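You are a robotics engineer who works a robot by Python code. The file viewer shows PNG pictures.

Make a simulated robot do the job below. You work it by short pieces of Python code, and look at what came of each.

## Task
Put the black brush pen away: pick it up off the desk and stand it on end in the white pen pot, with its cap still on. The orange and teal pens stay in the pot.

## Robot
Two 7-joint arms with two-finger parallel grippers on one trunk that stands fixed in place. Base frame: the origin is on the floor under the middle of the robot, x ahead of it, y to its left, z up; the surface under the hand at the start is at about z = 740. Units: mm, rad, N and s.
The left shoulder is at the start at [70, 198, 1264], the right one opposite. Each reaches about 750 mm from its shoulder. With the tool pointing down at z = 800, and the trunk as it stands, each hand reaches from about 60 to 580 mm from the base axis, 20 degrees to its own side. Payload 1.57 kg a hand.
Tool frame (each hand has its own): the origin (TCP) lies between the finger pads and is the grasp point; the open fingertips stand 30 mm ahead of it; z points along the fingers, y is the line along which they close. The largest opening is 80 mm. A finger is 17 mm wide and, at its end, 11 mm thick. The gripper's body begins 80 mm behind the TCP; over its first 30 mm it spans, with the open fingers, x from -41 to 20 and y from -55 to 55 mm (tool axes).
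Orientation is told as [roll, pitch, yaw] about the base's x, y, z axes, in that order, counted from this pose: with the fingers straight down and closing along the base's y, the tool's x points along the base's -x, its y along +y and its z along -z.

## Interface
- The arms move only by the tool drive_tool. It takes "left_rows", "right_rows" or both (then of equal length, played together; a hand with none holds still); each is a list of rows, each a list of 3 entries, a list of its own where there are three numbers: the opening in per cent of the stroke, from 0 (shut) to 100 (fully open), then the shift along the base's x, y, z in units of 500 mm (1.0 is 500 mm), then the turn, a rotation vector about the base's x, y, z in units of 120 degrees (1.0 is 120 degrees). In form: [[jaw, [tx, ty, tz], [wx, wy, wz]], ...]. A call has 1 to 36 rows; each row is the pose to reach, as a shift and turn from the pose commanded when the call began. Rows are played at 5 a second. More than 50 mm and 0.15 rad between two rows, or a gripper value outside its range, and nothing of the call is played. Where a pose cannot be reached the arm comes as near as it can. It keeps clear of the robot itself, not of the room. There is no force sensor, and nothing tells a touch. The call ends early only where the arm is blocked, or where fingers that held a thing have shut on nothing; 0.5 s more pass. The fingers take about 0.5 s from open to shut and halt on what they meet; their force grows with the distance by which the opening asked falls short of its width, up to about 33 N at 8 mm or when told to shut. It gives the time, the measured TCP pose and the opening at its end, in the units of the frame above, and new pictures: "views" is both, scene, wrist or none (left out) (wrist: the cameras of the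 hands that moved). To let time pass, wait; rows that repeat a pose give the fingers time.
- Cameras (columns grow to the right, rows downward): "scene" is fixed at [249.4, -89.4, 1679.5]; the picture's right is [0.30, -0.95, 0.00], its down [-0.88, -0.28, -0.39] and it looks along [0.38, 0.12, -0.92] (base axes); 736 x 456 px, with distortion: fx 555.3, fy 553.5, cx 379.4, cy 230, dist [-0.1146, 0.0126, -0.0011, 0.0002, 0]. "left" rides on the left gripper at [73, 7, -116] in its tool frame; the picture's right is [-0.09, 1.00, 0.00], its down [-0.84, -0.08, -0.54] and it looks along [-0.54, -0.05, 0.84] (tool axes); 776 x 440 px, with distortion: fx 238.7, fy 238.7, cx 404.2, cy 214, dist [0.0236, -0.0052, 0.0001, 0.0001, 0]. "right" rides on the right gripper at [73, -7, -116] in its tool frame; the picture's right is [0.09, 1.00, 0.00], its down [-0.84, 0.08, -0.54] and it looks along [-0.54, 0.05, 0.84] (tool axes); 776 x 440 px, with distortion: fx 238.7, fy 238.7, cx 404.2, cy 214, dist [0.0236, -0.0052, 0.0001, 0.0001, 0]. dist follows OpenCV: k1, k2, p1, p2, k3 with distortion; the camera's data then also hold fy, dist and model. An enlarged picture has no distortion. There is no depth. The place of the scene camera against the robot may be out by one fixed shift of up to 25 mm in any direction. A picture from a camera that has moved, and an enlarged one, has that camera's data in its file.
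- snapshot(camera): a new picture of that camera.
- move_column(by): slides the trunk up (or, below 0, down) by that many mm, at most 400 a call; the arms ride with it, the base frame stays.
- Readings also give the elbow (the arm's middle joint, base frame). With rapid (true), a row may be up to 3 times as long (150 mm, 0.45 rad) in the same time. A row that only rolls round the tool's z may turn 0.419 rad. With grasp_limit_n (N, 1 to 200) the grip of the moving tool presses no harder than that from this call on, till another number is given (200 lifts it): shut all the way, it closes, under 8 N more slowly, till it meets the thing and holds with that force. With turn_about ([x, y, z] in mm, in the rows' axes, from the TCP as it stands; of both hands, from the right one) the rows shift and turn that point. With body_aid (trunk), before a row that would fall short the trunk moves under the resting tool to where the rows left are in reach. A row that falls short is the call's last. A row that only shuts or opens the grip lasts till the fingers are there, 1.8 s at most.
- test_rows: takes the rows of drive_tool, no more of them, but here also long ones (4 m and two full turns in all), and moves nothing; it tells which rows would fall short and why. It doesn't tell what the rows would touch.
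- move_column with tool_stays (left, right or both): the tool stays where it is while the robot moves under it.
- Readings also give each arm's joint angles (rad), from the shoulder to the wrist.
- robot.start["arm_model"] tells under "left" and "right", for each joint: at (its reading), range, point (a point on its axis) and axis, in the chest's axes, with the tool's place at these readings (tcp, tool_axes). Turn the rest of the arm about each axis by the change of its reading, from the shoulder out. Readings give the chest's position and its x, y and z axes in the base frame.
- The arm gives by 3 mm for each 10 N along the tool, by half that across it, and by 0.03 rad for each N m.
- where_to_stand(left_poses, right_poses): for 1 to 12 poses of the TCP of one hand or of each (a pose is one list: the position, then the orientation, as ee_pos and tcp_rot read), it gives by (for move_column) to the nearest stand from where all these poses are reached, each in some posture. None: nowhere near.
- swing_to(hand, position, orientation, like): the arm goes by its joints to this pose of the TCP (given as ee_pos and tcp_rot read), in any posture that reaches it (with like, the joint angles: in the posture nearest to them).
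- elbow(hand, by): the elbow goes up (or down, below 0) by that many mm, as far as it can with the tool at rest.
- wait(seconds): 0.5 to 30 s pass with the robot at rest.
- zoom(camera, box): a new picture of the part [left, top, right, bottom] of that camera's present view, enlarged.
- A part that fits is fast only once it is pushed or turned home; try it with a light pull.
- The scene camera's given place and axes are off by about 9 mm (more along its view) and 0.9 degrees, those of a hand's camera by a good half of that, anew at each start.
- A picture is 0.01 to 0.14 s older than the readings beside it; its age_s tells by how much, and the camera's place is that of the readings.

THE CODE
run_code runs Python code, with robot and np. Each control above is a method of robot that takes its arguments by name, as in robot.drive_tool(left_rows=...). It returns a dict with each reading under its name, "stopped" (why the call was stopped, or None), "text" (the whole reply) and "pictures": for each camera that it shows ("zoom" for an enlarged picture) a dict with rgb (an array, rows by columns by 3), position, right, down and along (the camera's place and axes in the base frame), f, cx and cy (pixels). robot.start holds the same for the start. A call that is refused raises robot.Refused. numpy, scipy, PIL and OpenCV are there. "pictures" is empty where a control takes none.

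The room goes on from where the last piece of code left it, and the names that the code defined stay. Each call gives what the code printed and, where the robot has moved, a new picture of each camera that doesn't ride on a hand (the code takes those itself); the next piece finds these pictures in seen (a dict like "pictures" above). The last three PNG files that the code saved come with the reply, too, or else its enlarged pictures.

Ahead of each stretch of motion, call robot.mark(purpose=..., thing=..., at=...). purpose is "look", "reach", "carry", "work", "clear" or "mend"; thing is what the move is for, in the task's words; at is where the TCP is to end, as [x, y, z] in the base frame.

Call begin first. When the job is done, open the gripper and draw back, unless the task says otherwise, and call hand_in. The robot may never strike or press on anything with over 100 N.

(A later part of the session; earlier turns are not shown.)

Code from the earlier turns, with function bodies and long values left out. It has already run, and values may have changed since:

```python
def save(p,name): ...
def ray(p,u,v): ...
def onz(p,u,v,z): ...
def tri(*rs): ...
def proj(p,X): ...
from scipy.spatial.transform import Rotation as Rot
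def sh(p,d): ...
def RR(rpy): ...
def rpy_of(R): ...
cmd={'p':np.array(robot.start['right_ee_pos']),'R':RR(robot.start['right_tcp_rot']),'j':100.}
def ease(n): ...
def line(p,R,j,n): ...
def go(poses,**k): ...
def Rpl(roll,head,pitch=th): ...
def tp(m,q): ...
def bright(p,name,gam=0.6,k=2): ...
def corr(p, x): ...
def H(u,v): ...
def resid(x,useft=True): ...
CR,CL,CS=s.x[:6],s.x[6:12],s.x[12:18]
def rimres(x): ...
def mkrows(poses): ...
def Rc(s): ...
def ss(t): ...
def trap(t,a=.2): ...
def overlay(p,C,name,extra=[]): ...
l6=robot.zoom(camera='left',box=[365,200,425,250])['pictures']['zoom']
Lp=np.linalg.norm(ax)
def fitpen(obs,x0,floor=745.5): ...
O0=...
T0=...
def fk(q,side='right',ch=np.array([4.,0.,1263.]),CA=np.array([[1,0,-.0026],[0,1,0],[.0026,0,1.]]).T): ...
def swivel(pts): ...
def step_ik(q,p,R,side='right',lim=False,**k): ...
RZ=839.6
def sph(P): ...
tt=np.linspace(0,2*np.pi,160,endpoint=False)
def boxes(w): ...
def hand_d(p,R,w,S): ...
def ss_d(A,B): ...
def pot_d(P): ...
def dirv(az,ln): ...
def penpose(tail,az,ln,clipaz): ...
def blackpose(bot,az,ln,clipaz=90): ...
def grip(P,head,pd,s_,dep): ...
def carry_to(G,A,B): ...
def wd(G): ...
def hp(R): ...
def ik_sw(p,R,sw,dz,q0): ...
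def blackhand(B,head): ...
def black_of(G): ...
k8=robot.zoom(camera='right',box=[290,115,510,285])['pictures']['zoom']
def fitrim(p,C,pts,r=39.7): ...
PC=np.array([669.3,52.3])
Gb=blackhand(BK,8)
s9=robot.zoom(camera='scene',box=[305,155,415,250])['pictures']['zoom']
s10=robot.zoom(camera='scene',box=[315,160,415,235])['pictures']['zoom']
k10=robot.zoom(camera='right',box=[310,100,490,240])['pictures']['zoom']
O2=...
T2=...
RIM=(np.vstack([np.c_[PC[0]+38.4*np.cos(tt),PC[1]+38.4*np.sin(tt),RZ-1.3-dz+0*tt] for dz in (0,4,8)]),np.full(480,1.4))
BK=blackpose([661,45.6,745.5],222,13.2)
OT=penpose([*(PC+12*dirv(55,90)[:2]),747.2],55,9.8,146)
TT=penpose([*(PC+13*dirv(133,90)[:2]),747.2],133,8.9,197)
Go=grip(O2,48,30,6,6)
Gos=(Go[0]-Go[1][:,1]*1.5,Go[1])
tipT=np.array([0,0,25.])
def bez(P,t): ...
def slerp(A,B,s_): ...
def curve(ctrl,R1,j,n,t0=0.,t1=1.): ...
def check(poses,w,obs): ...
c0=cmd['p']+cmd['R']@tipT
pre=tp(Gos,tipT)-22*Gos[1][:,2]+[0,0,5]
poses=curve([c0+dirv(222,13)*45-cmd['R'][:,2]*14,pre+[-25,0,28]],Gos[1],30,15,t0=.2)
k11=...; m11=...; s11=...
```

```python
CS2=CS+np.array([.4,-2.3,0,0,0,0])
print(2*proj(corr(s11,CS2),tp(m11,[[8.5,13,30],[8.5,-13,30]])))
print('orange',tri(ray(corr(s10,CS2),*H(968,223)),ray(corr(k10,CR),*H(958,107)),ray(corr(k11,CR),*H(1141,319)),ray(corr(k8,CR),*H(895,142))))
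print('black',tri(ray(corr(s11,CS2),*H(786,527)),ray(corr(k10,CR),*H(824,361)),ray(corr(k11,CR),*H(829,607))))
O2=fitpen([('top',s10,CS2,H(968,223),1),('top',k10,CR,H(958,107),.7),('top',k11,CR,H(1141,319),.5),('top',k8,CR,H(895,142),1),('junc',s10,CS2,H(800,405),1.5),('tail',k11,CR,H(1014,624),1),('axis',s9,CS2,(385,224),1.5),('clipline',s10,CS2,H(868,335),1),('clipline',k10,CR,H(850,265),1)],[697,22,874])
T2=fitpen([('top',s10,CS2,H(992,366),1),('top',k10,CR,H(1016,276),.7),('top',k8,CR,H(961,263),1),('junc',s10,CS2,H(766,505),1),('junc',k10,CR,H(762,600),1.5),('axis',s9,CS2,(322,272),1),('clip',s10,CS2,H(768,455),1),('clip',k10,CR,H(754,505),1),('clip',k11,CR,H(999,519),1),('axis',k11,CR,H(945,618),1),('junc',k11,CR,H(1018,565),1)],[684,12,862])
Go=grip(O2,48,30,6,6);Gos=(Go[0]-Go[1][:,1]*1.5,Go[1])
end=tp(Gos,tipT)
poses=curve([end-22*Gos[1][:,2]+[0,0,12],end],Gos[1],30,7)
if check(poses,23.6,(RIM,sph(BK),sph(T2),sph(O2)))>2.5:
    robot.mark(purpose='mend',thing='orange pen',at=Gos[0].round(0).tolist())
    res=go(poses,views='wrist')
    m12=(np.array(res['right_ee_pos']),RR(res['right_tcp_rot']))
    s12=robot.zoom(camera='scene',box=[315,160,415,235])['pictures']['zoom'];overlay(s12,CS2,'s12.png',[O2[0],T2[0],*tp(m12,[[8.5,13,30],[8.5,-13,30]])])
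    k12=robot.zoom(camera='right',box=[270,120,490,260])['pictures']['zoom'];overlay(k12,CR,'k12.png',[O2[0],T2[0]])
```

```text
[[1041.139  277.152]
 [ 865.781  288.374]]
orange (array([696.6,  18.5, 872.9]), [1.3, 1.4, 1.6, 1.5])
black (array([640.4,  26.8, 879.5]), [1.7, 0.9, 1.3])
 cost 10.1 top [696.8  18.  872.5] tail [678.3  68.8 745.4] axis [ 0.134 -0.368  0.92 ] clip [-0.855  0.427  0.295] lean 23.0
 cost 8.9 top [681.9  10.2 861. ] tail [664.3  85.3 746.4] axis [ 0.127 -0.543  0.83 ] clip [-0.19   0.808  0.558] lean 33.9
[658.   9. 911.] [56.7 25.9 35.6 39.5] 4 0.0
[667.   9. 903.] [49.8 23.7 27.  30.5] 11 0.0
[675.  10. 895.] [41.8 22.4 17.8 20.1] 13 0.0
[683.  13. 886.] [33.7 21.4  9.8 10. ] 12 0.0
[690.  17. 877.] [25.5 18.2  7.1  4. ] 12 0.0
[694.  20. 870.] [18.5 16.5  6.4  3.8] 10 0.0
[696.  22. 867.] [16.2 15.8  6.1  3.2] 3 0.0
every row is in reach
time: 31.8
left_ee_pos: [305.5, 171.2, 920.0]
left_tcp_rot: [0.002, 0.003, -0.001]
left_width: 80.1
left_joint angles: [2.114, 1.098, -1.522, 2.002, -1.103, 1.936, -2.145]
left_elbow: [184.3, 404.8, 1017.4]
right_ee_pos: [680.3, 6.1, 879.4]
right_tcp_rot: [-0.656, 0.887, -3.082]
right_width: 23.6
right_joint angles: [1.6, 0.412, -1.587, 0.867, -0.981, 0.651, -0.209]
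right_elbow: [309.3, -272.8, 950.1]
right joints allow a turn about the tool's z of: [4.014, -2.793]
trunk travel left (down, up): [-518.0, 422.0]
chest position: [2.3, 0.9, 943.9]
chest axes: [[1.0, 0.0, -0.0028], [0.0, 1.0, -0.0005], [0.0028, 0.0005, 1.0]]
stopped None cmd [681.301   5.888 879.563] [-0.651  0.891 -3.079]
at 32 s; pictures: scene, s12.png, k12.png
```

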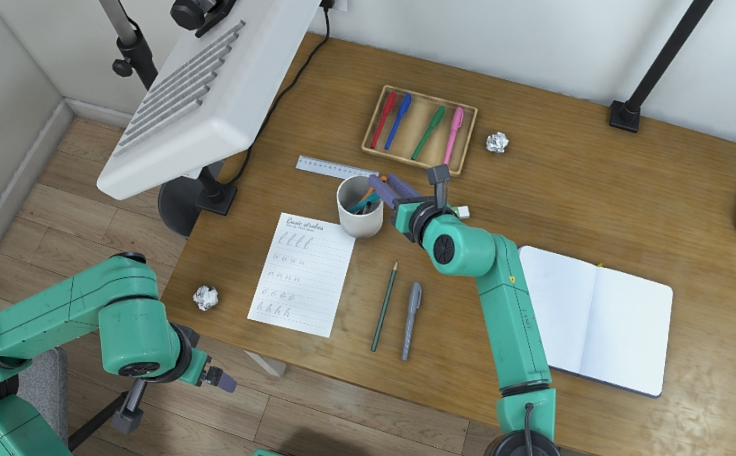

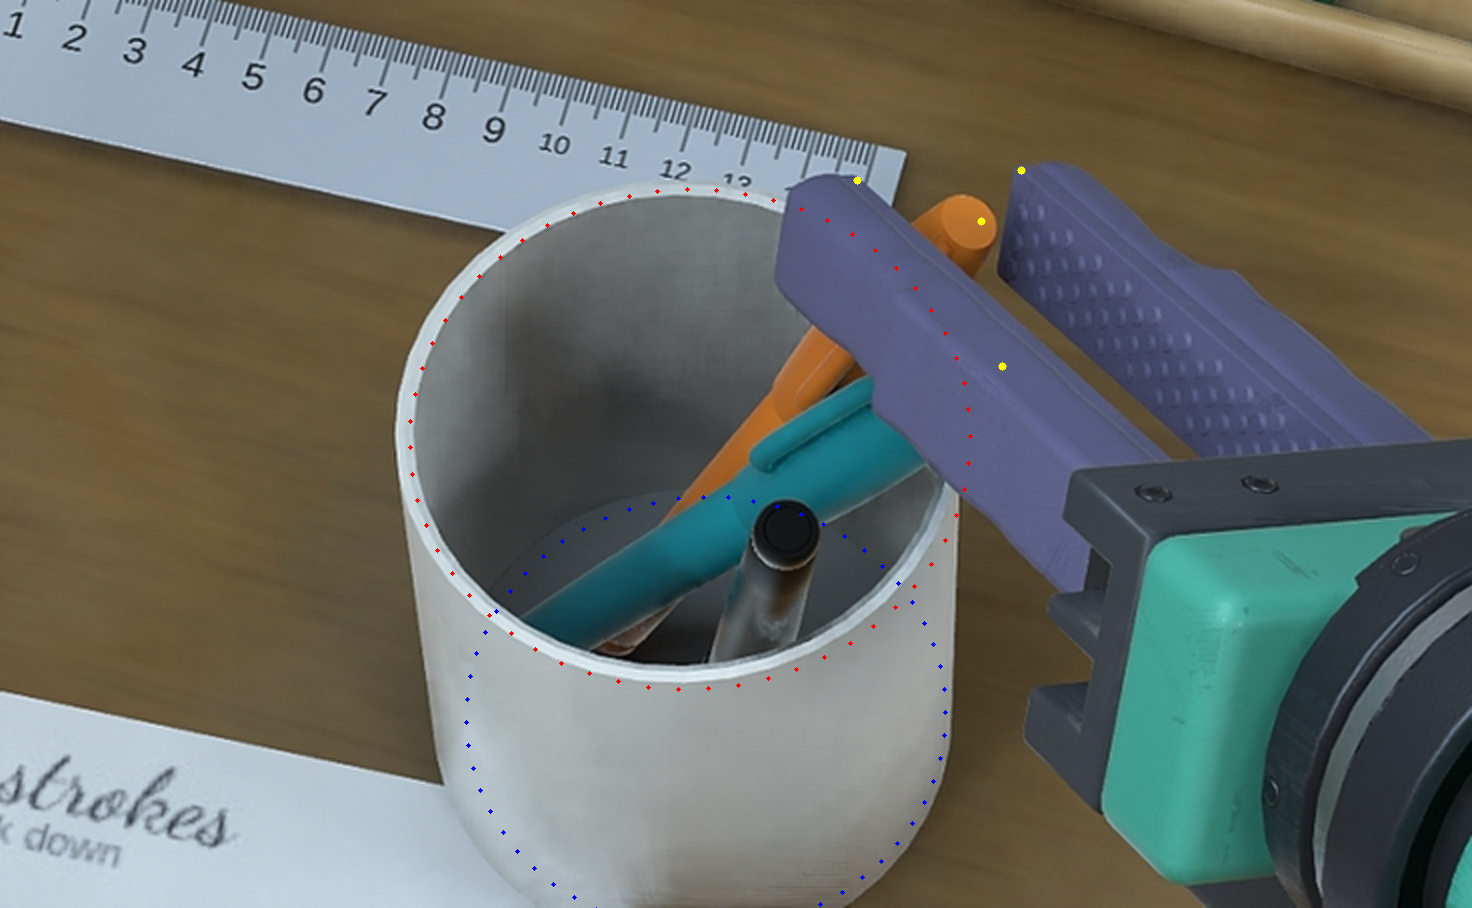

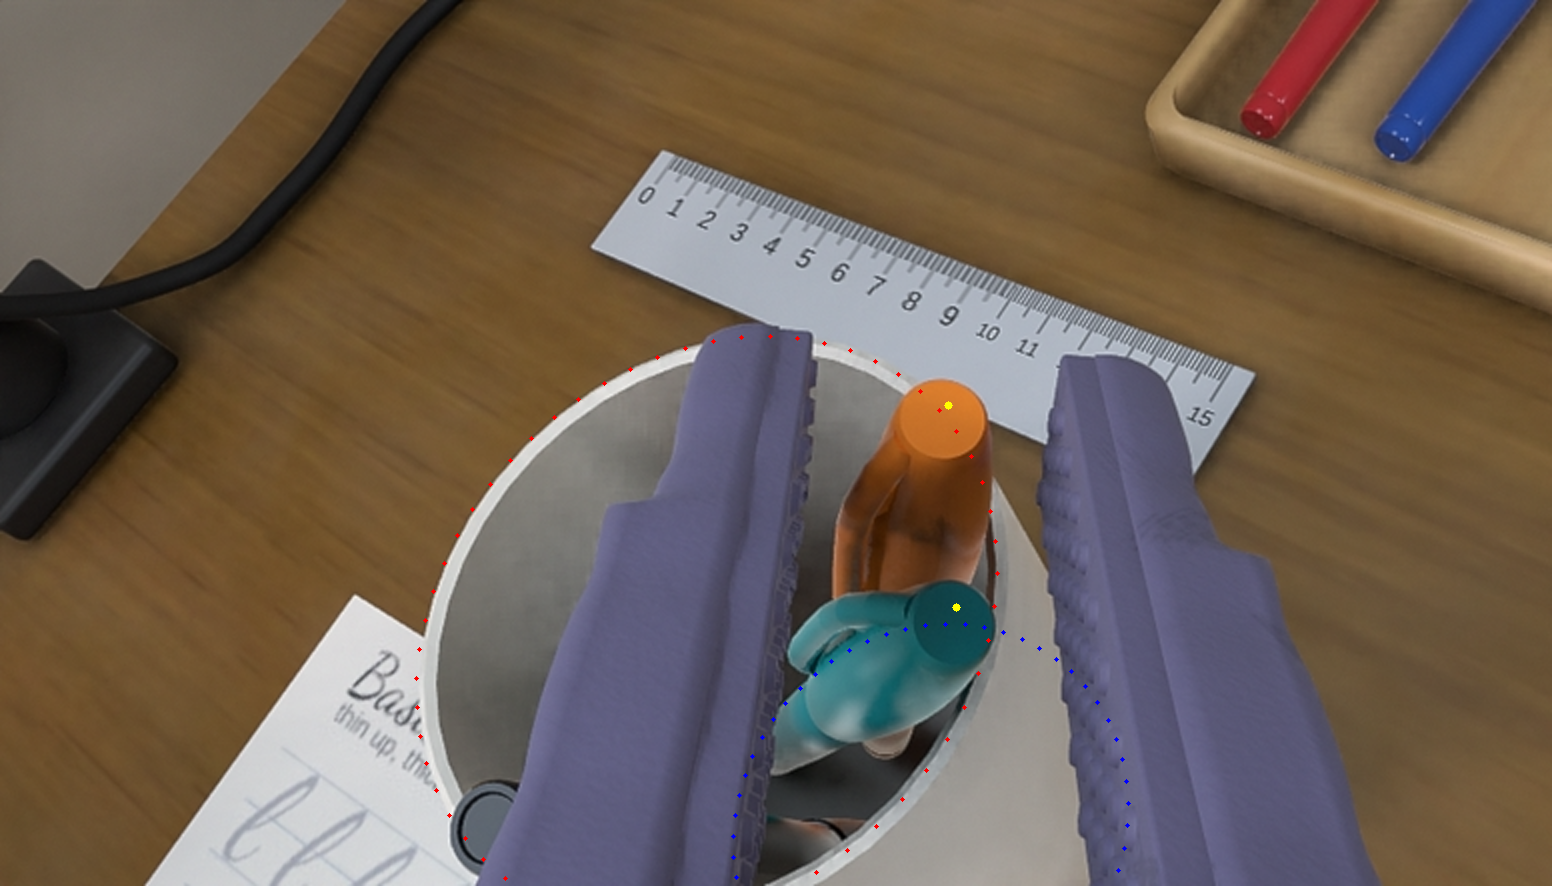

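```python
X,e_=tri(ray(corr(k12,CR),*H(944,418)),ray(corr(k10,CR),*H(958,107)),ray(corr(s12,CS2),*H(968,223)));print(X,e_,(X-m12[0])@m12[1])
X,e_=tri(ray(corr(k12,CR),*H(953,623)),ray(corr(k10,CR),*H(1016,276)),ray(corr(s10,CS2),*H(992,366)));print(X,e_,(X-m12[0])@m12[1])
dd=hand_d(*m12,11,sph(T2));print(dd)
if dd>1:
    res=go([(cmd['p'],cmd['R'],0)],views='wrist',grasp_limit_n=9)
    m13=(np.array(res['right_ee_pos']),RR(res['right_tcp_rot']))
    s13=robot.zoom(camera='scene',box=[315,160,415,235])['pictures']['zoom'];bright(s13,'s13.png',.8)
    k13=robot.zoom(camera='right',box=[270,120,490,260])['pictures']['zoom'];bright(k13,'k13.png',.8)
```

```text
[695.3  17.9 873.9] [1.1, 0.8, 1.5] [ 5.64   0.905 19.023]
[680.5   9.8 862.3] [1.0, 0.8, 1.6] [-12.99    3.87   11.064]
1.5840496168380254
time: 33.0
left_ee_pos: [305.6, 171.2, 919.9]
left_tcp_rot: [0.002, 0.003, -0.001]
left_width: 80.1
left_joint angles: [2.114, 1.098, -1.522, 2.002, -1.103, 1.936, -2.145]
left_elbow: [184.3, 404.8, 1017.4]
right_ee_pos: [680.5, 6.3, 879.2]
right_tcp_rot: [-0.657, 0.888, -3.082]
right_width: 14.9
right_joint angles: [1.599, 0.412, -1.587, 0.867, -0.981, 0.649, -0.211]
right_elbow: [309.3, -272.8, 950.1]
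right joints allow a turn about the tool's z of: [4.014, -2.793]
trunk travel left (down, up): [-518.0, 422.0]
chest position: [2.3, 0.9, 943.8]
chest axes: [[1.0, 0.0, -0.0029], [0.0, 1.0, -0.0005], [0.0029, 0.0005, 1.0]]
stopped None cmd [681.301   5.888 879.563] [-0.651  0.891 -3.079]
at 33 s; pictures: scene, s13.png, k13.png
```

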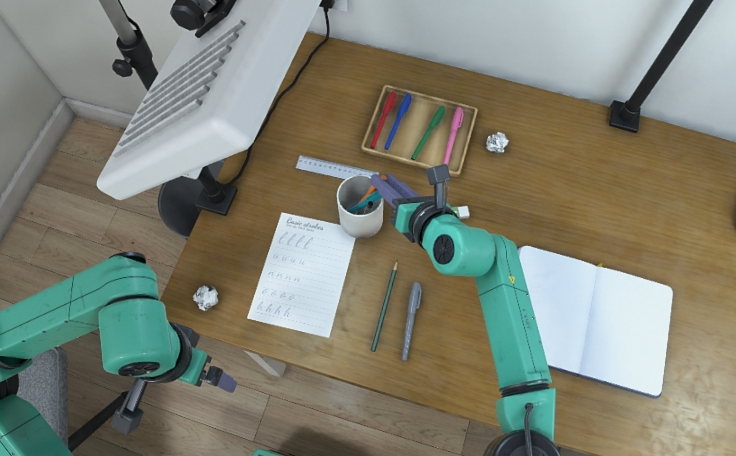

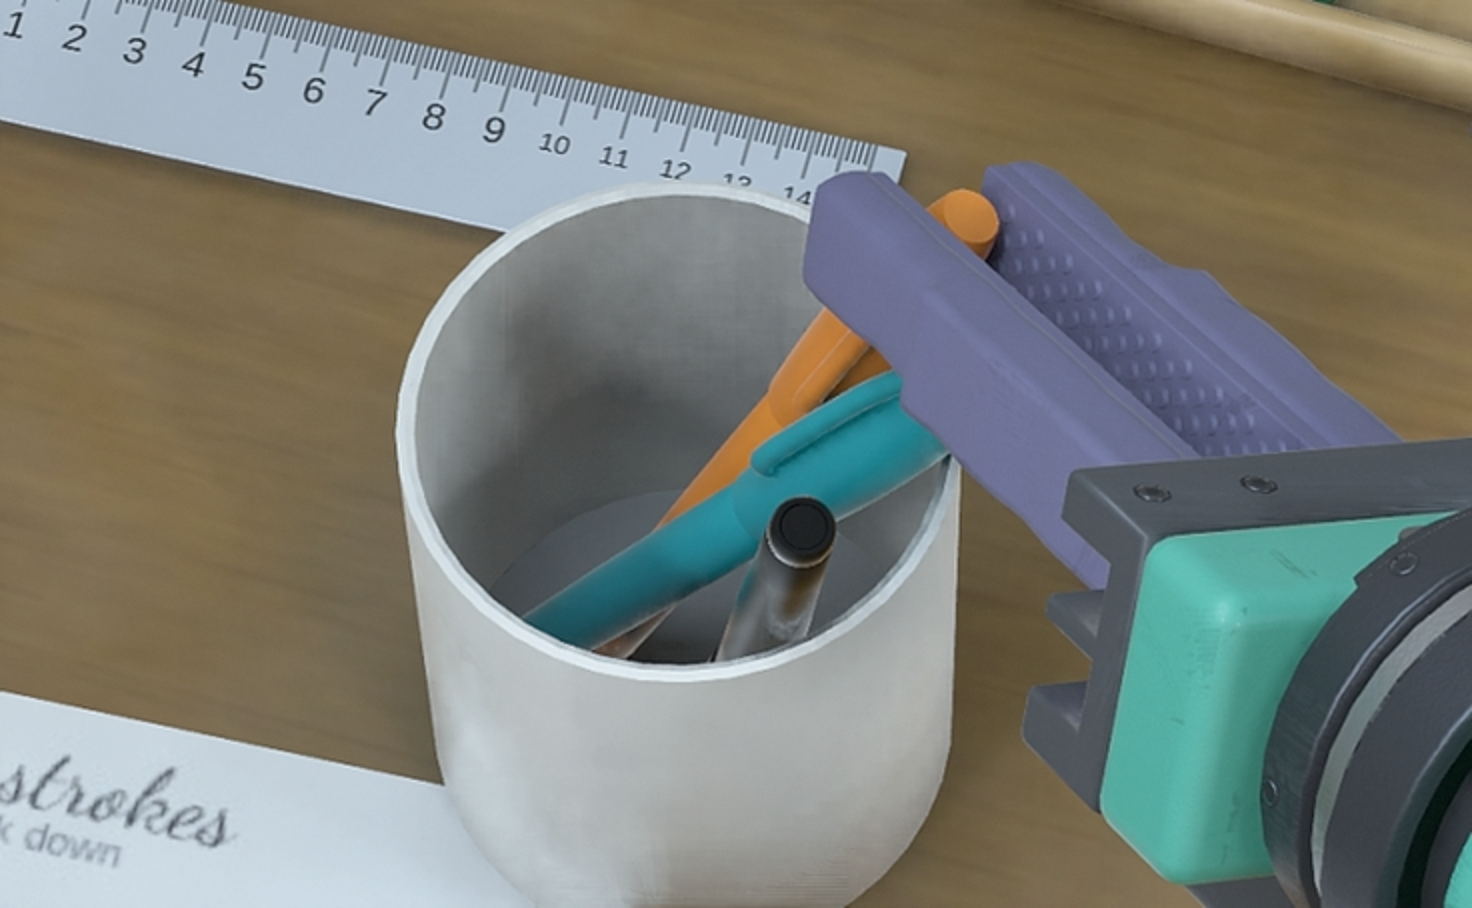

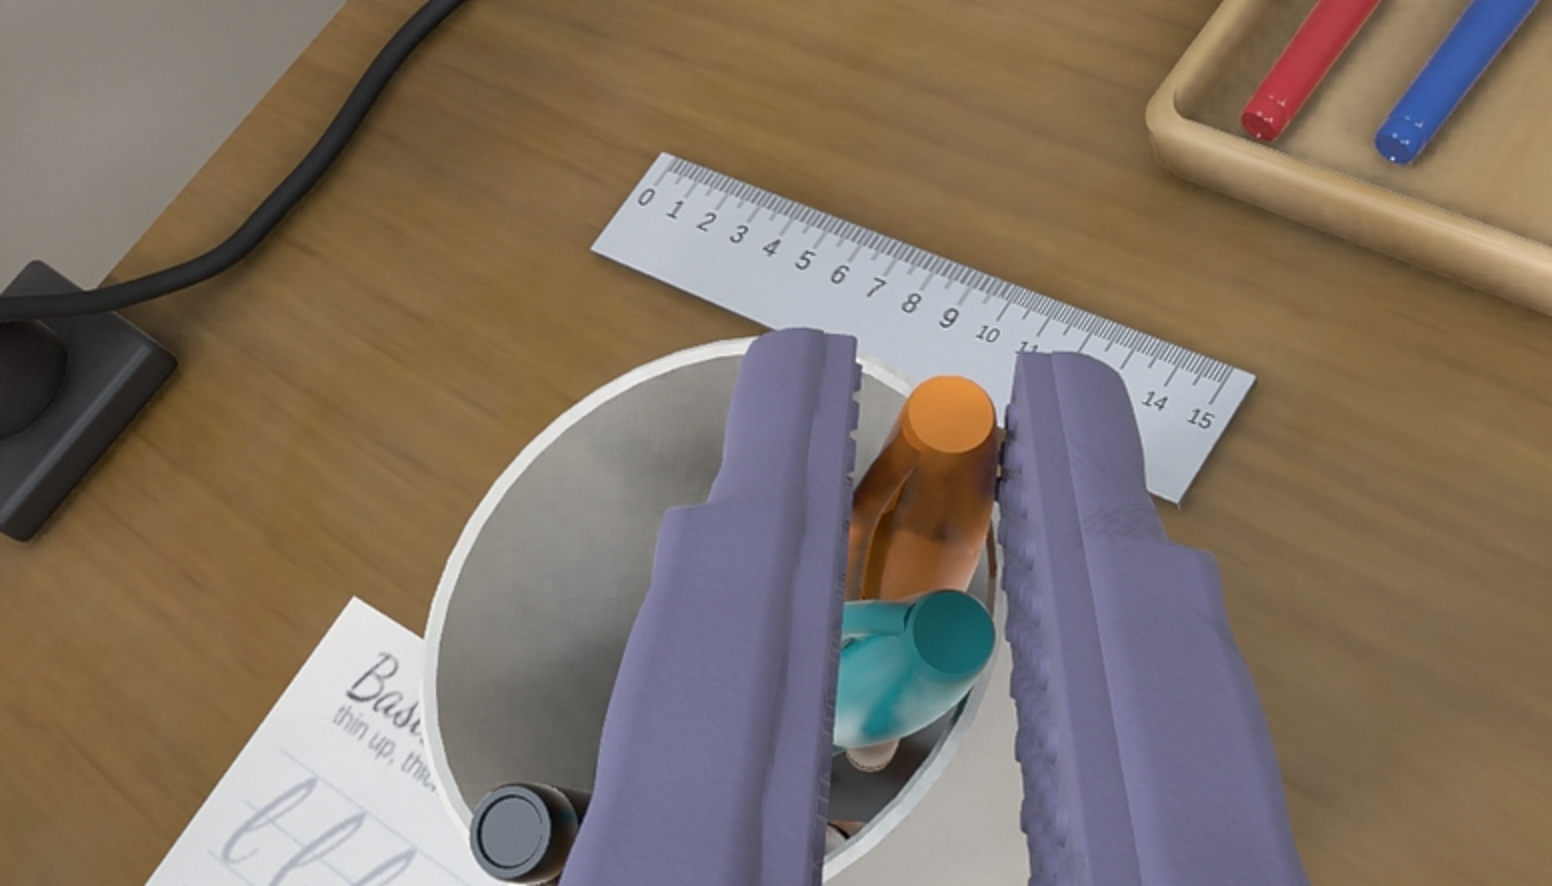

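```python
O3=fitpen([('top',s13,CS2,H(970,216),1),('top',k13,CR,H(950,414),.5),('junc',s13,CS2,H(797,407),1.5),('tail',k13,CR,H(868,750),.7),('tail',s13,CS2,H(608,640),1.5),('clipline',s13,CS2,H(840,365),1),('clipline',k13,CR,H(857,560),1)],[697,22,874])
BK=blackpose([661.5,45.6,745.5],226,13)
PC=np.array([669.,52.3])
OT=penpose([*(PC+13*dirv(52,90)[:2]),746],52,9.3,146)
def penpath(A,B,n,lift,bulge=np.zeros(3),t0=.1):
    G0=(cmd['p'],cmd['R']);out=[];pens=[]
    ta,tb=A[0]-Lp*A[1][:,2],B[0]-Lp*B[1][:,2]
    def swing(a_,b_):
        v=np.cross(a_,b_);n_=np.linalg.norm(v)
        return np.eye(3) if n_<1e-9 else Rot.from_rotvec(v/n_*np.arctan2(n_,a_@b_)).as_matrix()
    S=swing(A[1][:,2],B[1][:,2]);tw=Rot.from_matrix((S@A[1]).T@B[1]).as_rotvec()
    for k in range(1,n+1):
        t=k/n;s_=float(trap((t-t0)/(.95-t0),.3))
        R=slerp(np.eye(3),S,s_)@A[1]@Rot.from_rotvec(s_*tw).as_matrix()
        tl=ta+s_*(tb-ta)+np.array([0,0,lift])*float(ss(t/.25)*ss((1-t)/.25))+bulge*np.sin(np.pi*s_)
        P=(tl+Lp*R[:,2],R);pens.append(P);out.append((*carry_to(G0,A,P),0))
    return out,pens
poses,pens=penpath(O3,OT,14,6,np.array([2.,0,0]))
print([(round(pot_d(P),1),round(ss_d(sph(P),sph(T2)),1)) for P in pens])
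if check(poses,14.9,(RIM,sph(BK),sph(T2)))>1.5:
    robot.mark(purpose='mend',thing='orange pen',at=poses[-1][0].round(0).tolist())
    res=go(poses,views='wrist')
    m14=(np.array(res['right_ee_pos']),RR(res['right_tcp_rot']))
    s14=robot.zoom(camera='scene',box=[315,155,415,230])['pictures']['zoom'];overlay(s14,CS2,'s14.png',[OT[0]])
    k14=robot.zoom(camera='right',box=[300,130,540,300])['pictures']['zoom'];overlay(k14,CR,'k14.png',[OT[0],OT[0]-Lp*OT[1][:,2]])
```

```text
cost 4.9 top [697.2  19.  870.6] tail [674.5  70.3 744.4] axis [ 0.164 -0.372  0.914] clip [-0.888  0.347  0.301] lean 24.0
[(np.float64(-0.2), np.float64(-0.6)), (np.float64(1.0), np.float64(-0.4)), (np.float64(2.7), np.float64(0.3)), (np.float64(4.7), np.float64(0.6)), (np.float64(6.8), np.float64(1.2)), (np.float64(8.3), np.float64(1.7)), (np.float64(9.1), np.float64(2.0)), (np.float64(8.8), np.float64(2.0)), (np.float64(8.2), np.float64(1.8)), (np.float64(6.6), np.float64(1.4)), (np.float64(4.9), np.float64(0.9)), (np.float64(3.3), np.float64(0.8)), (np.float64(2.2), np.float64(0.9)), (np.float64(1.8), np.float64(1.1))]
[696.  22. 868.] [16.6 15.8  3.6] 1 0.0
[696.  22. 871.] [18.3 16.7  4.6] 3 0.003
[696.  24. 874.] [20.7 17.9  6.6] 4 0.021
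[696.  28. 876.] [22.6 19.2  9.1] 5 0.039
[696.  34. 878.] [24.1 21.2 11.7] 8 0.058
[696.  41. 881.] [26.  24.1 15.1] 9 0.067
[696.  49. 882.] [28.4 27.1 19.5] 9 0.067
[695.  56. 883.] [30.9 30.9 24.5] 9 0.067
[694.  63. 884.] [33.3 32.9 29.2] 9 0.067
[692.  70. 884.] [35.  35.6 34. ] 9 0.066
[691.  76. 884.] [33.6 37.8 38.3] 7 0.052
[690.  79. 881.] [31.1 39.  40.6] 5 0.034
[690.  81. 879.] [28.5 37.9 40.7] 3 0.015
[690.  81. 878.] [27.3 37.  40.1] 1 0.001
every row is in reach
time: 35.6
left_ee_pos: [305.7, 171.4, 919.8]
left_tcp_rot: [0.002, 0.003, -0.001]
left_width: 80.1
left_joint angles: [2.114, 1.098, -1.522, 2.0, -1.103, 1.936, -2.145]
left_elbow: [184.3, 404.8, 1017.4]
right_ee_pos: [675.2, 64.1, 901.2]
right_tcp_rot: [0.032, 0.795, -2.679]
right_width: 0.1
right_joint angles: [1.892, -0.007, -1.89, 0.564, -1.251, 0.885, 0.133]
right_elbow: [308.5, -170.2, 1014.2]
right joints allow a turn about the tool's z of: [2.793, -3.142]
trunk travel left (down, up): [-518.0, 422.0]
chest position: [2.4, 1.1, 943.8]
chest axes: [[1.0, 0.0, -0.003], [0.0, 1.0, -0.0007], [0.003, 0.0007, 1.0]]
stopped in row 11 (right hand): the held thing left the tool; the commanded pose is now the measured one
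stopped stopped in row 11 (right hand): the held thing left the tool; the commanded pose is now the measured one cmd [672.978  75.544 895.284] [ 0.139  0.778 -2.627]
at 36 s; pictures: scene, s14.png, k14.png
```

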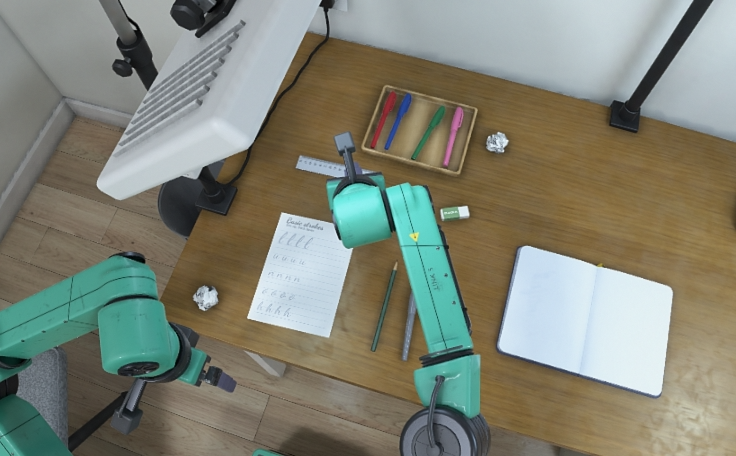

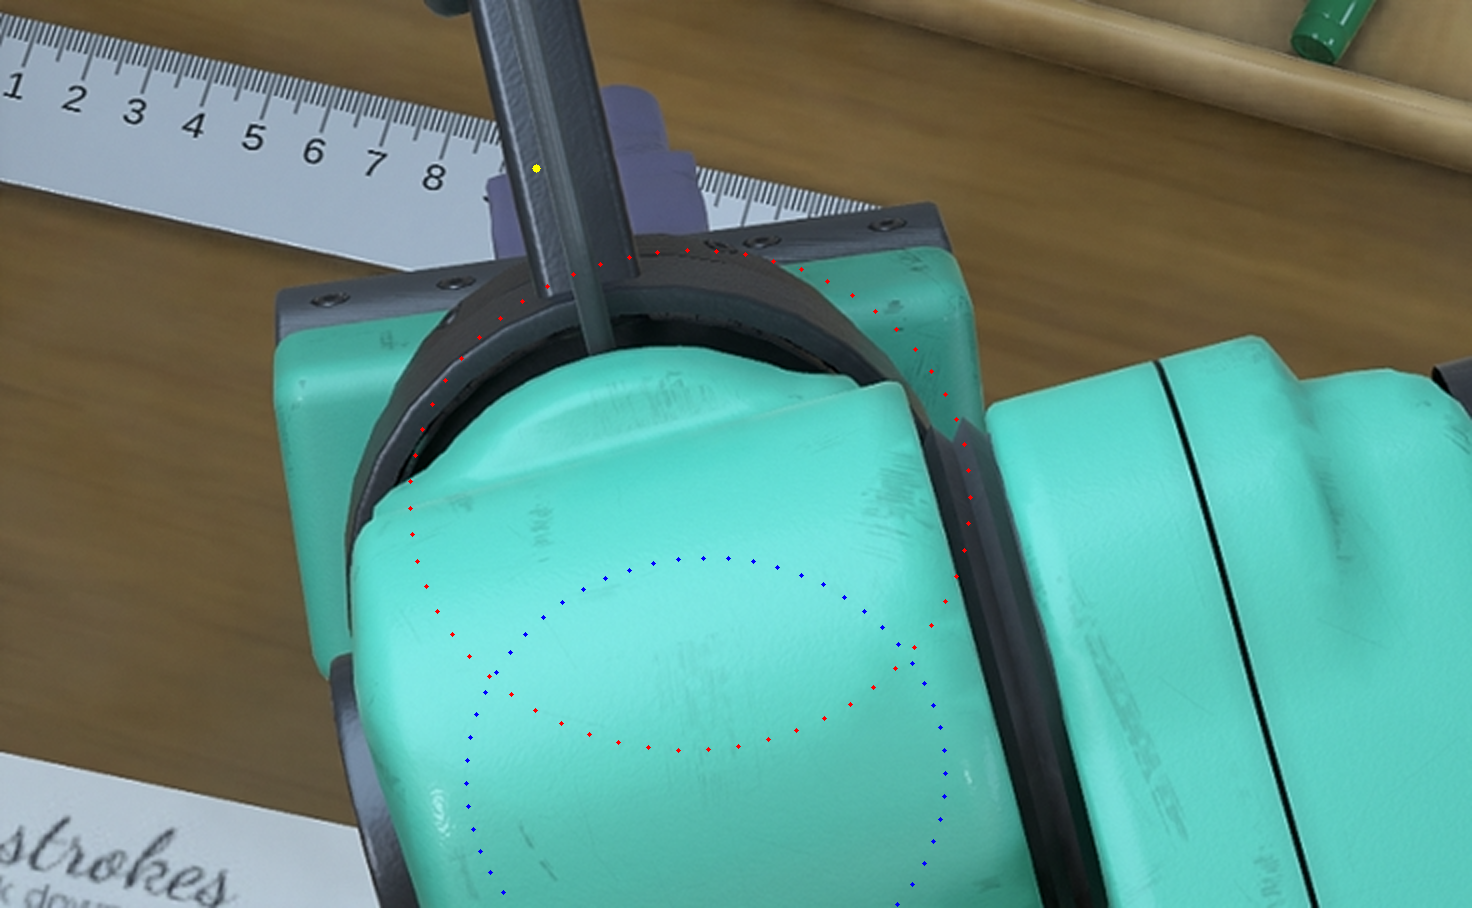

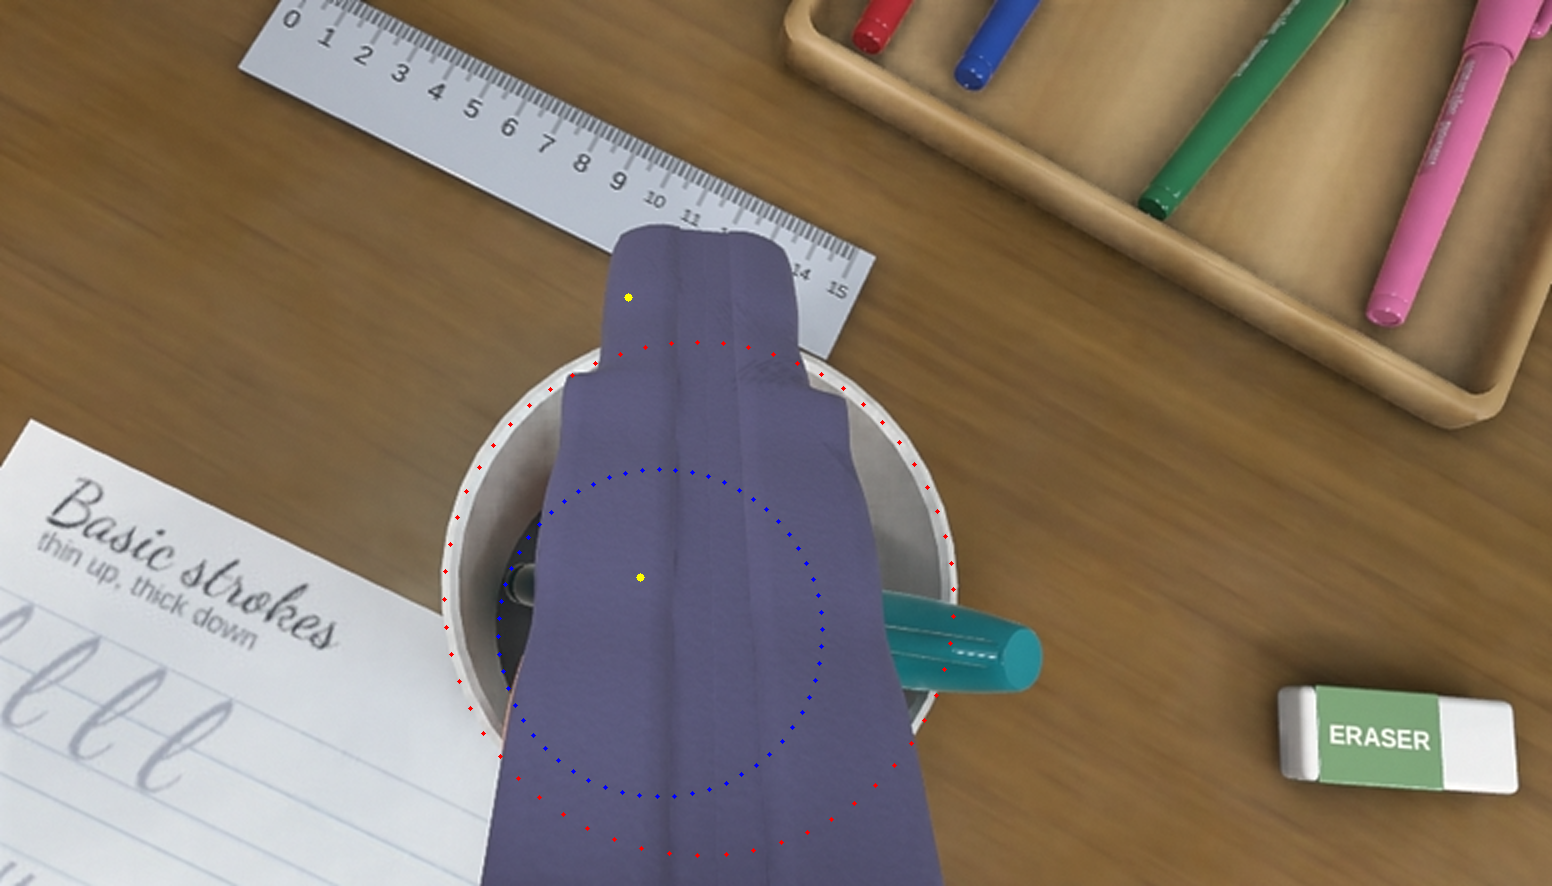

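```python
cmd['p'],cmd['R']=m14[0].copy(),m14[1].copy()
R14=robot.snapshot(camera='right')['pictures']['right'];bright(R14,'r14.png',.8)
l14=robot.zoom(camera='left',box=[150,240,450,440])['pictures']['zoom'];save(l14,'l14.png')
```

```text
at 36 s; pictures: r14.png, l14.png
```

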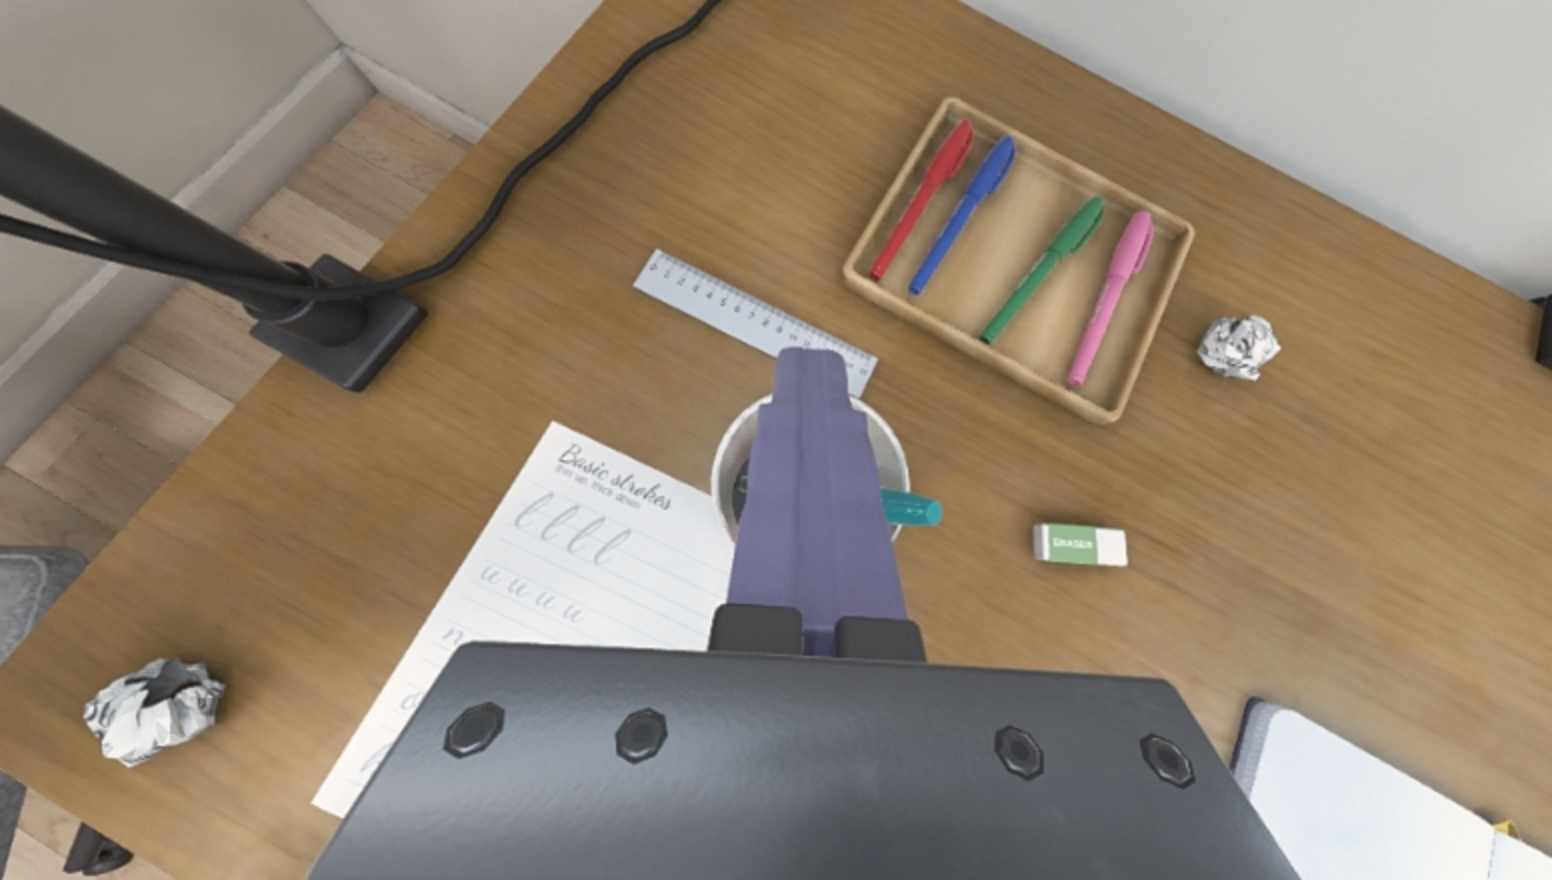

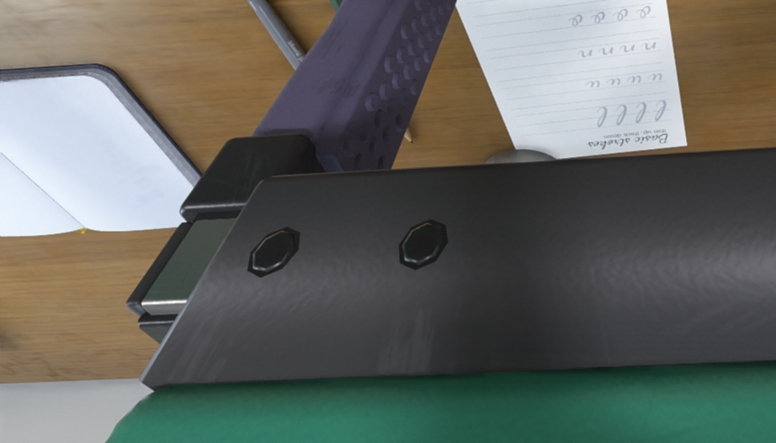

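```python
P=cmd['p']-cmd['R'][:,2]*30+np.array([-5,-5,0])
robot.mark(purpose='mend',thing='orange and teal pens',at=P.round(0).tolist())
res=go(line(P,cmd['R'],90,5),views='wrist')
m15=(np.array(res['right_ee_pos']),RR(res['right_tcp_rot']))
k15=robot.zoom(camera='right',box=[300,150,520,310])['pictures']['zoom'];bright(k15,'k15.png',.65)
s15=robot.zoom(camera='scene',box=[315,160,415,235])['pictures']['zoom'];save(s15,'s15.png')
```

```text
time: 37.0
left_ee_pos: [305.6, 171.5, 919.8]
left_tcp_rot: [0.002, 0.003, -0.001]
left_width: 80.1
left_joint angles: [2.114, 1.098, -1.522, 2.0, -1.103, 1.936, -2.145]
left_elbow: [184.3, 404.8, 1017.4]
right_ee_pos: [651.3, 50.7, 922.8]
right_tcp_rot: [0.038, 0.797, -2.678]
right_width: 72.3
right_joint angles: [2.0, 0.129, -1.901, 0.817, -1.293, 0.901, 0.258]
right_elbow: [301.9, -205.0, 1038.1]
right joints allow a turn about the tool's z of: [2.793, -3.142]
trunk travel left (down, up): [-518.0, 422.0]
chest position: [2.2, 1.1, 943.8]
chest axes: [[1.0, 0.0, -0.0027], [0.0, 1.0, -0.0008], [0.0027, 0.0008, 1.0]]
stopped None cmd [650.616  50.407 922.198] [ 0.032  0.795 -2.679]
at 37 s; pictures: scene, k15.png, s15.png
```

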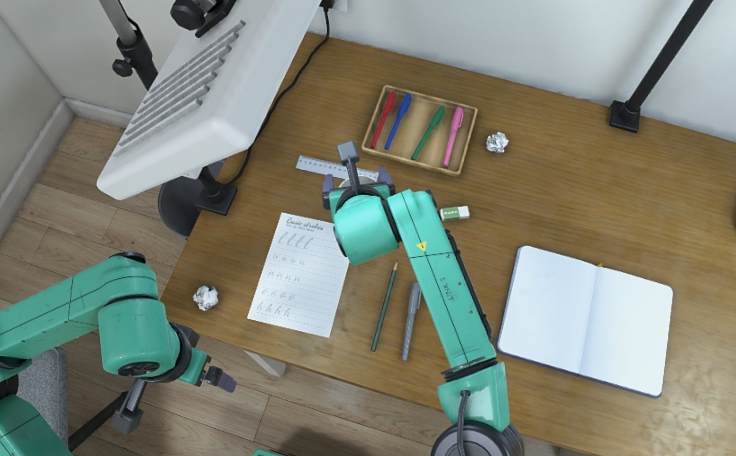

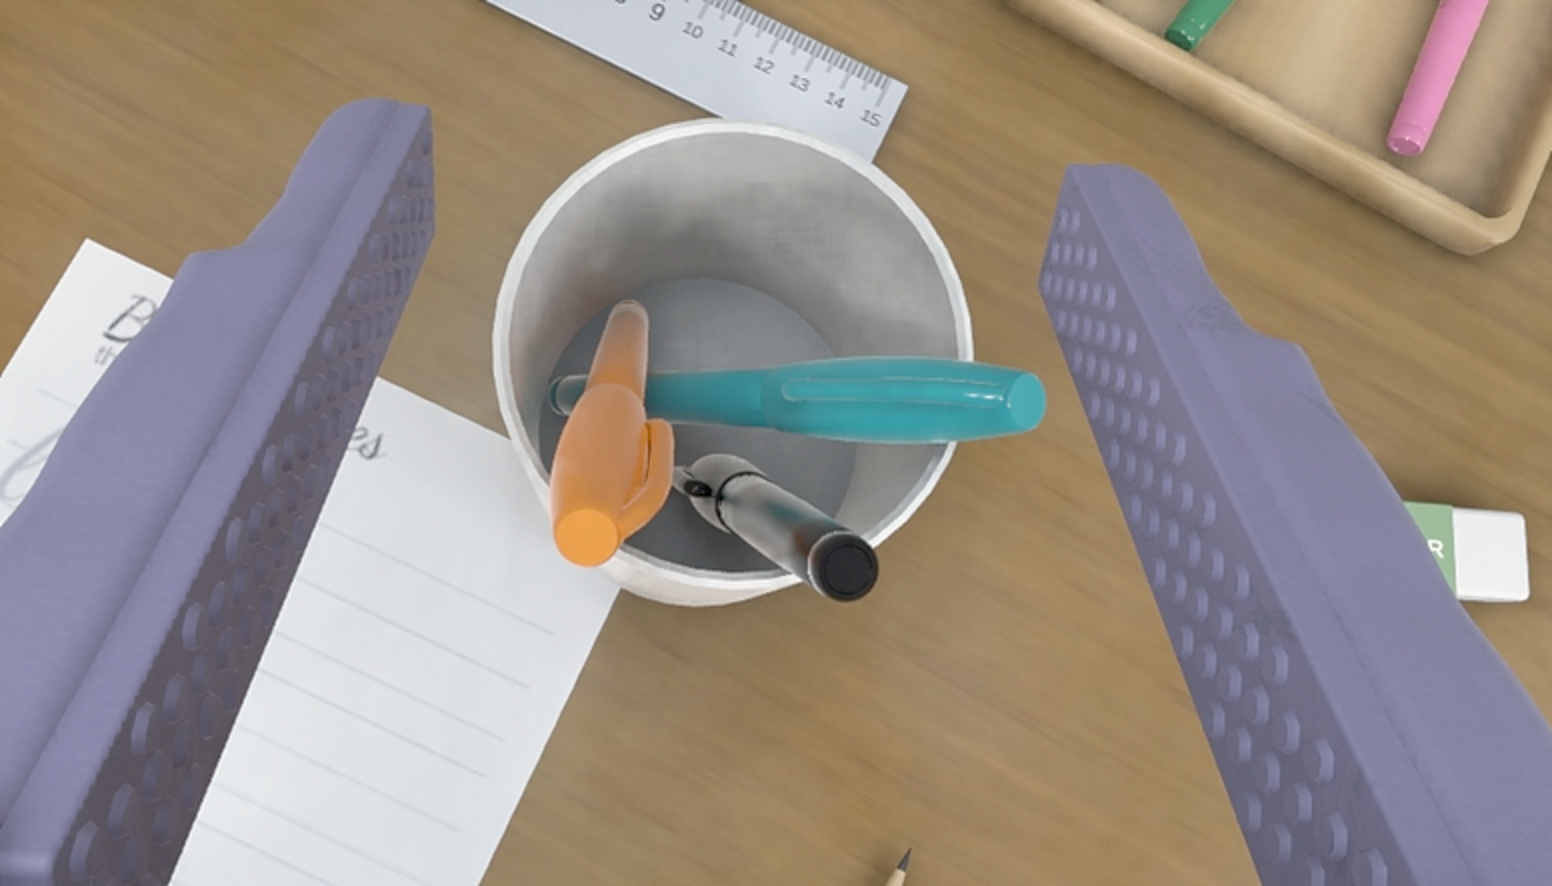

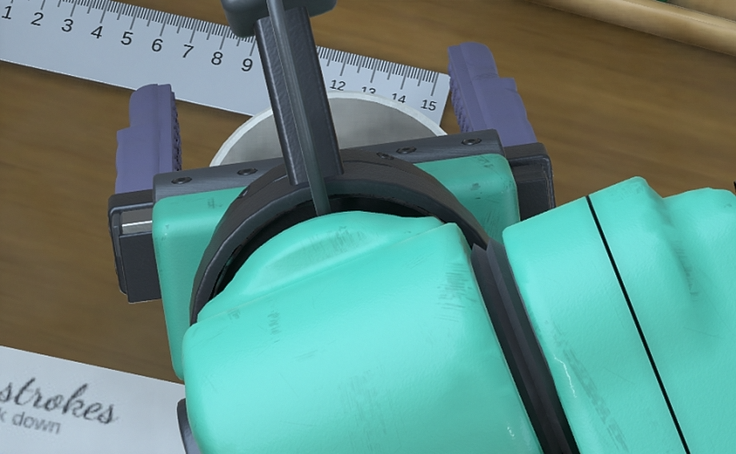

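```python
print(fitrim(k15,CR,[H(*q) for q in [(492,340),(720,118),(973,330),(560,185),(890,168),(720,590),(935,485)]]))
O4=fitpen([('top',k15,CR,H(586,536),.5),('junc',k15,CR,H(608,412),1),('tail',k15,CR,H(630,314),1),('clip',k15,CR,H(660,432),1)],[633,58,873],floor=746)
T4=fitpen([('top',k15,CR,H(1026,400),.5),('top',k14,CR,H(1023,657),.5),('junc',k15,CR,H(778,398),1),('tail',k15,CR,H(562,395),1),('clip',k15,CR,H(795,388),1)],[681,10,862],floor=746.5)
print('black top',onz(corr(k15,CR),*H(845,568),880))
for n,A_,B_ in (('orange',O0,O4),('teal',T0,T4)):
    print(n,'axis change',np.degrees(np.arccos(A_[1][:,2]@B_[1][:,2])).round(1),np.degrees(Rot.from_matrix(A_[1]@B_[1].T).as_rotvec()).round(1),'pot gap',pot_d(B_))
SHS={'right':np.array([69.,-197,944.4]),'left':np.array([69.,200,944.2])}
def wds(G,side): return np.linalg.norm(G[0]-210*G[1][:,2]-SHS[side])
def grip2(P,gam,phi,s_,dep,flip=False):
    # wrist lies gam off the pen's axis, at angle phi round it from the clip
    g_,f_=np.radians([gam,phi]);a_=P[1][:,2]
    z=-(np.cos(g_)*a_+np.sin(g_)*(np.cos(f_)*P[1][:,0]+np.sin(f_)*P[1][:,1]))
    x=a_-z*(a_@z);x/=np.linalg.norm(x)*(-1 if flip else 1);R=np.stack([x,np.cross(z,x),z],1)
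    return P[0]-s_*a_-z*(30-dep),R
def rest(az,e_,clipaz,gap=1.8):
    from scipy.optimize import brentq
    mk=lambda ln:penpose([*(PC+e_*dirv(az,90)[:2]),746],az,ln,clipaz)
    return mk(np.degrees(np.arctan((37-7.2-gap-e_)/93.5)))
def ang(A_,B_): return np.degrees(Rot.from_matrix(A_[1]@B_[1].T).magnitude())
for side in ('left','right'):
  for nm,A_,Z_,azs,c0_ in (('orange',O4,O0,(70,80,90,100),146),('teal',T4,T0,(140,150,160),207)):
    out=[]
    for gam in range(15,71,5):
      for phi in list(range(-30,31,10))+list(range(150,211,10)):
        G=grip2(A_,gam,phi,16,9)
        if wds(G,side)>533: continue
        for az in azs:
          for e_ in (9,13):
            for dc in (-15,-8,0,8,15):
                B_=rest(az,e_,c0_+dc);G2=carry_to(G,A_,B_)
                if wds(G2,side)<533: out.append((round(ang(B_,Z_)+.2*(max(wds(G,side),wds(G2,side))-520),1),round(ang(B_,Z_)),gam,phi,az,e_,dc,round(wds(G,side)),round(wds(G2,side)),hp(G[1]).tolist(),hp(G2[1]).tolist()))
    out.sort();print(side,nm);seenk=set()
    for o_ in out:
        if o_[2:4] not in seenk and len(seenk)<12: seenk.add(o_[2:4]);print('  ',o_[1:])
```

```text
(array([669.3,  51.5, 842.6]), array([670. ,  51.6,  40.3]), np.float64(0.85))
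 cost 0.1 top [628.4  55.7 869. ] tail [686.5  80.4 746. ] axis [-0.42  -0.178  0.89 ] clip [ 0.543 -0.835  0.089] lean 27.2
 cost 1.4 top [679.7   8.9 859.9] tail [661.3  84.5 745.7] axis [ 0.133 -0.548  0.826] clip [-0.355  0.752  0.556] lean 34.3
black top [640.573  23.725 880.   ]
orange axis change 33.6 [  26.7    7.6 -155.2] pot gap -0.05852963921650378
teal axis change 42.3 [-29.5 -34.4  91.9] pot gap -1.0672539561213799
left orange
left teal
   (1, 70, 20, 140, 13, 0, 494, 503, [-32.0, 48.0], [44.0, 19.0])
   (1, 65, 20, 140, 13, 0, 506, 501, [-29.0, 52.0], [43.0, 24.0])
   (1, 60, 20, 140, 13, 0, 519, 501, [-25.0, 57.0], [42.0, 29.0])
   (1, 70, 10, 140, 13, 0, 521, 466, [-46.0, 51.0], [34.0, 18.0])
   (1, 65, 10, 140, 13, 0, 532, 466, [-43.0, 56.0], [33.0, 23.0])
   (2, 55, 30, 140, 9, 0, 517, 529, [-7.0, 56.0], [49.0, 36.0])
   (2, 60, 30, 140, 9, 0, 501, 530, [-12.0, 52.0], [51.0, 31.0])
   (2, 65, 30, 140, 9, 0, 486, 533, [-17.0, 48.0], [52.0, 26.0])
   (8, 70, 30, 140, 9, -8, 473, 507, [-20.0, 44.0], [45.0, 19.0])
right orange
right teal
   (1, 70, 30, 140, 13, 0, 532, 458, [-20.0, 44.0], [54.0, 21.0])
at 37 s; pictures: none, as the robot has not moved
```

```python
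REST={(az,e_,dc):rest(az,e_,146+dc) for az in (60,75,90,105) for e_ in (5,9,13) for dc in (0,8,16,24,32,45)}
for side in ('left','right'):
    out=[]
    for gam in range(10,71,5):
      for phi in range(-180,180,10):
        G=grip2(O4,gam,phi,18,10)
        if wds(G,side)>538: continue
        for key,B_ in REST.items():
            G2=carry_to(G,O4,B_)
            if wds(G2,side)<538: out.append((round(ang(B_,O0)+.3*(max(wds(G,side),wds(G2,side))-520),1),round(ang(B_,O0)),gam,phi,key,round(wds(G,side)),round(wds(G2,side)),hp(G[1]).tolist(),hp(G2[1]).tolist()))
    out.sort();print(side);seenk=set()
    for o_ in out:
        if o_[2:4] not in seenk and len(seenk)<16: seenk.add(o_[2:4]);print('  ',o_[1:])
```

```text
left
   (25, 40, -60, (105, 5, 24), 533, 536, [52.0, 27.0], [-71.0, 36.0])
   (33, 35, -60, (105, 9, 32), 528, 527, [50.0, 32.0], [-64.0, 44.0])
   (33, 60, -70, (105, 9, 32), 529, 532, [50.0, 6.0], [-72.0, 19.0])
   (33, 55, -70, (105, 5, 32), 523, 532, [49.0, 11.0], [-72.0, 21.0])
   (33, 30, -60, (105, 5, 32), 523, 533, [47.0, 37.0], [-65.0, 46.0])
   (33, 50, -70, (105, 5, 32), 517, 534, [47.0, 16.0], [-72.0, 26.0])
   (33, 25, -50, (105, 13, 32), 536, 535, [50.0, 43.0], [-57.0, 56.0])
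   (33, 65, -70, (105, 13, 32), 537, 532, [51.0, 1.0], [-72.0, 16.0])
   (33, 45, -70, (105, 5, 32), 512, 537, [46.0, 21.0], [-72.0, 31.0])
   (46, 40, -70, (105, 5, 45), 508, 510, [45.0, 26.0], [-62.0, 37.0])
   (46, 35, -70, (105, 5, 45), 505, 519, [43.0, 30.0], [-63.0, 42.0])
   (45, 70, -80, (105, 13, 45), 511, 521, [43.0, -5.0], [-69.0, 11.0])
   (45, 65, -80, (105, 9, 45), 503, 522, [42.0, -1.0], [-69.0, 14.0])
   (45, 60, -80, (105, 9, 45), 497, 522, [41.0, 4.0], [-69.0, 19.0])
   (46, 55, -80, (105, 5, 45), 492, 524, [40.0, 9.0], [-70.0, 21.0])
   (46, 25, -60, (105, 5, 45), 520, 525, [45.0, 41.0], [-57.0, 52.0])
right
at 37 s; pictures: none, as the robot has not moved
```

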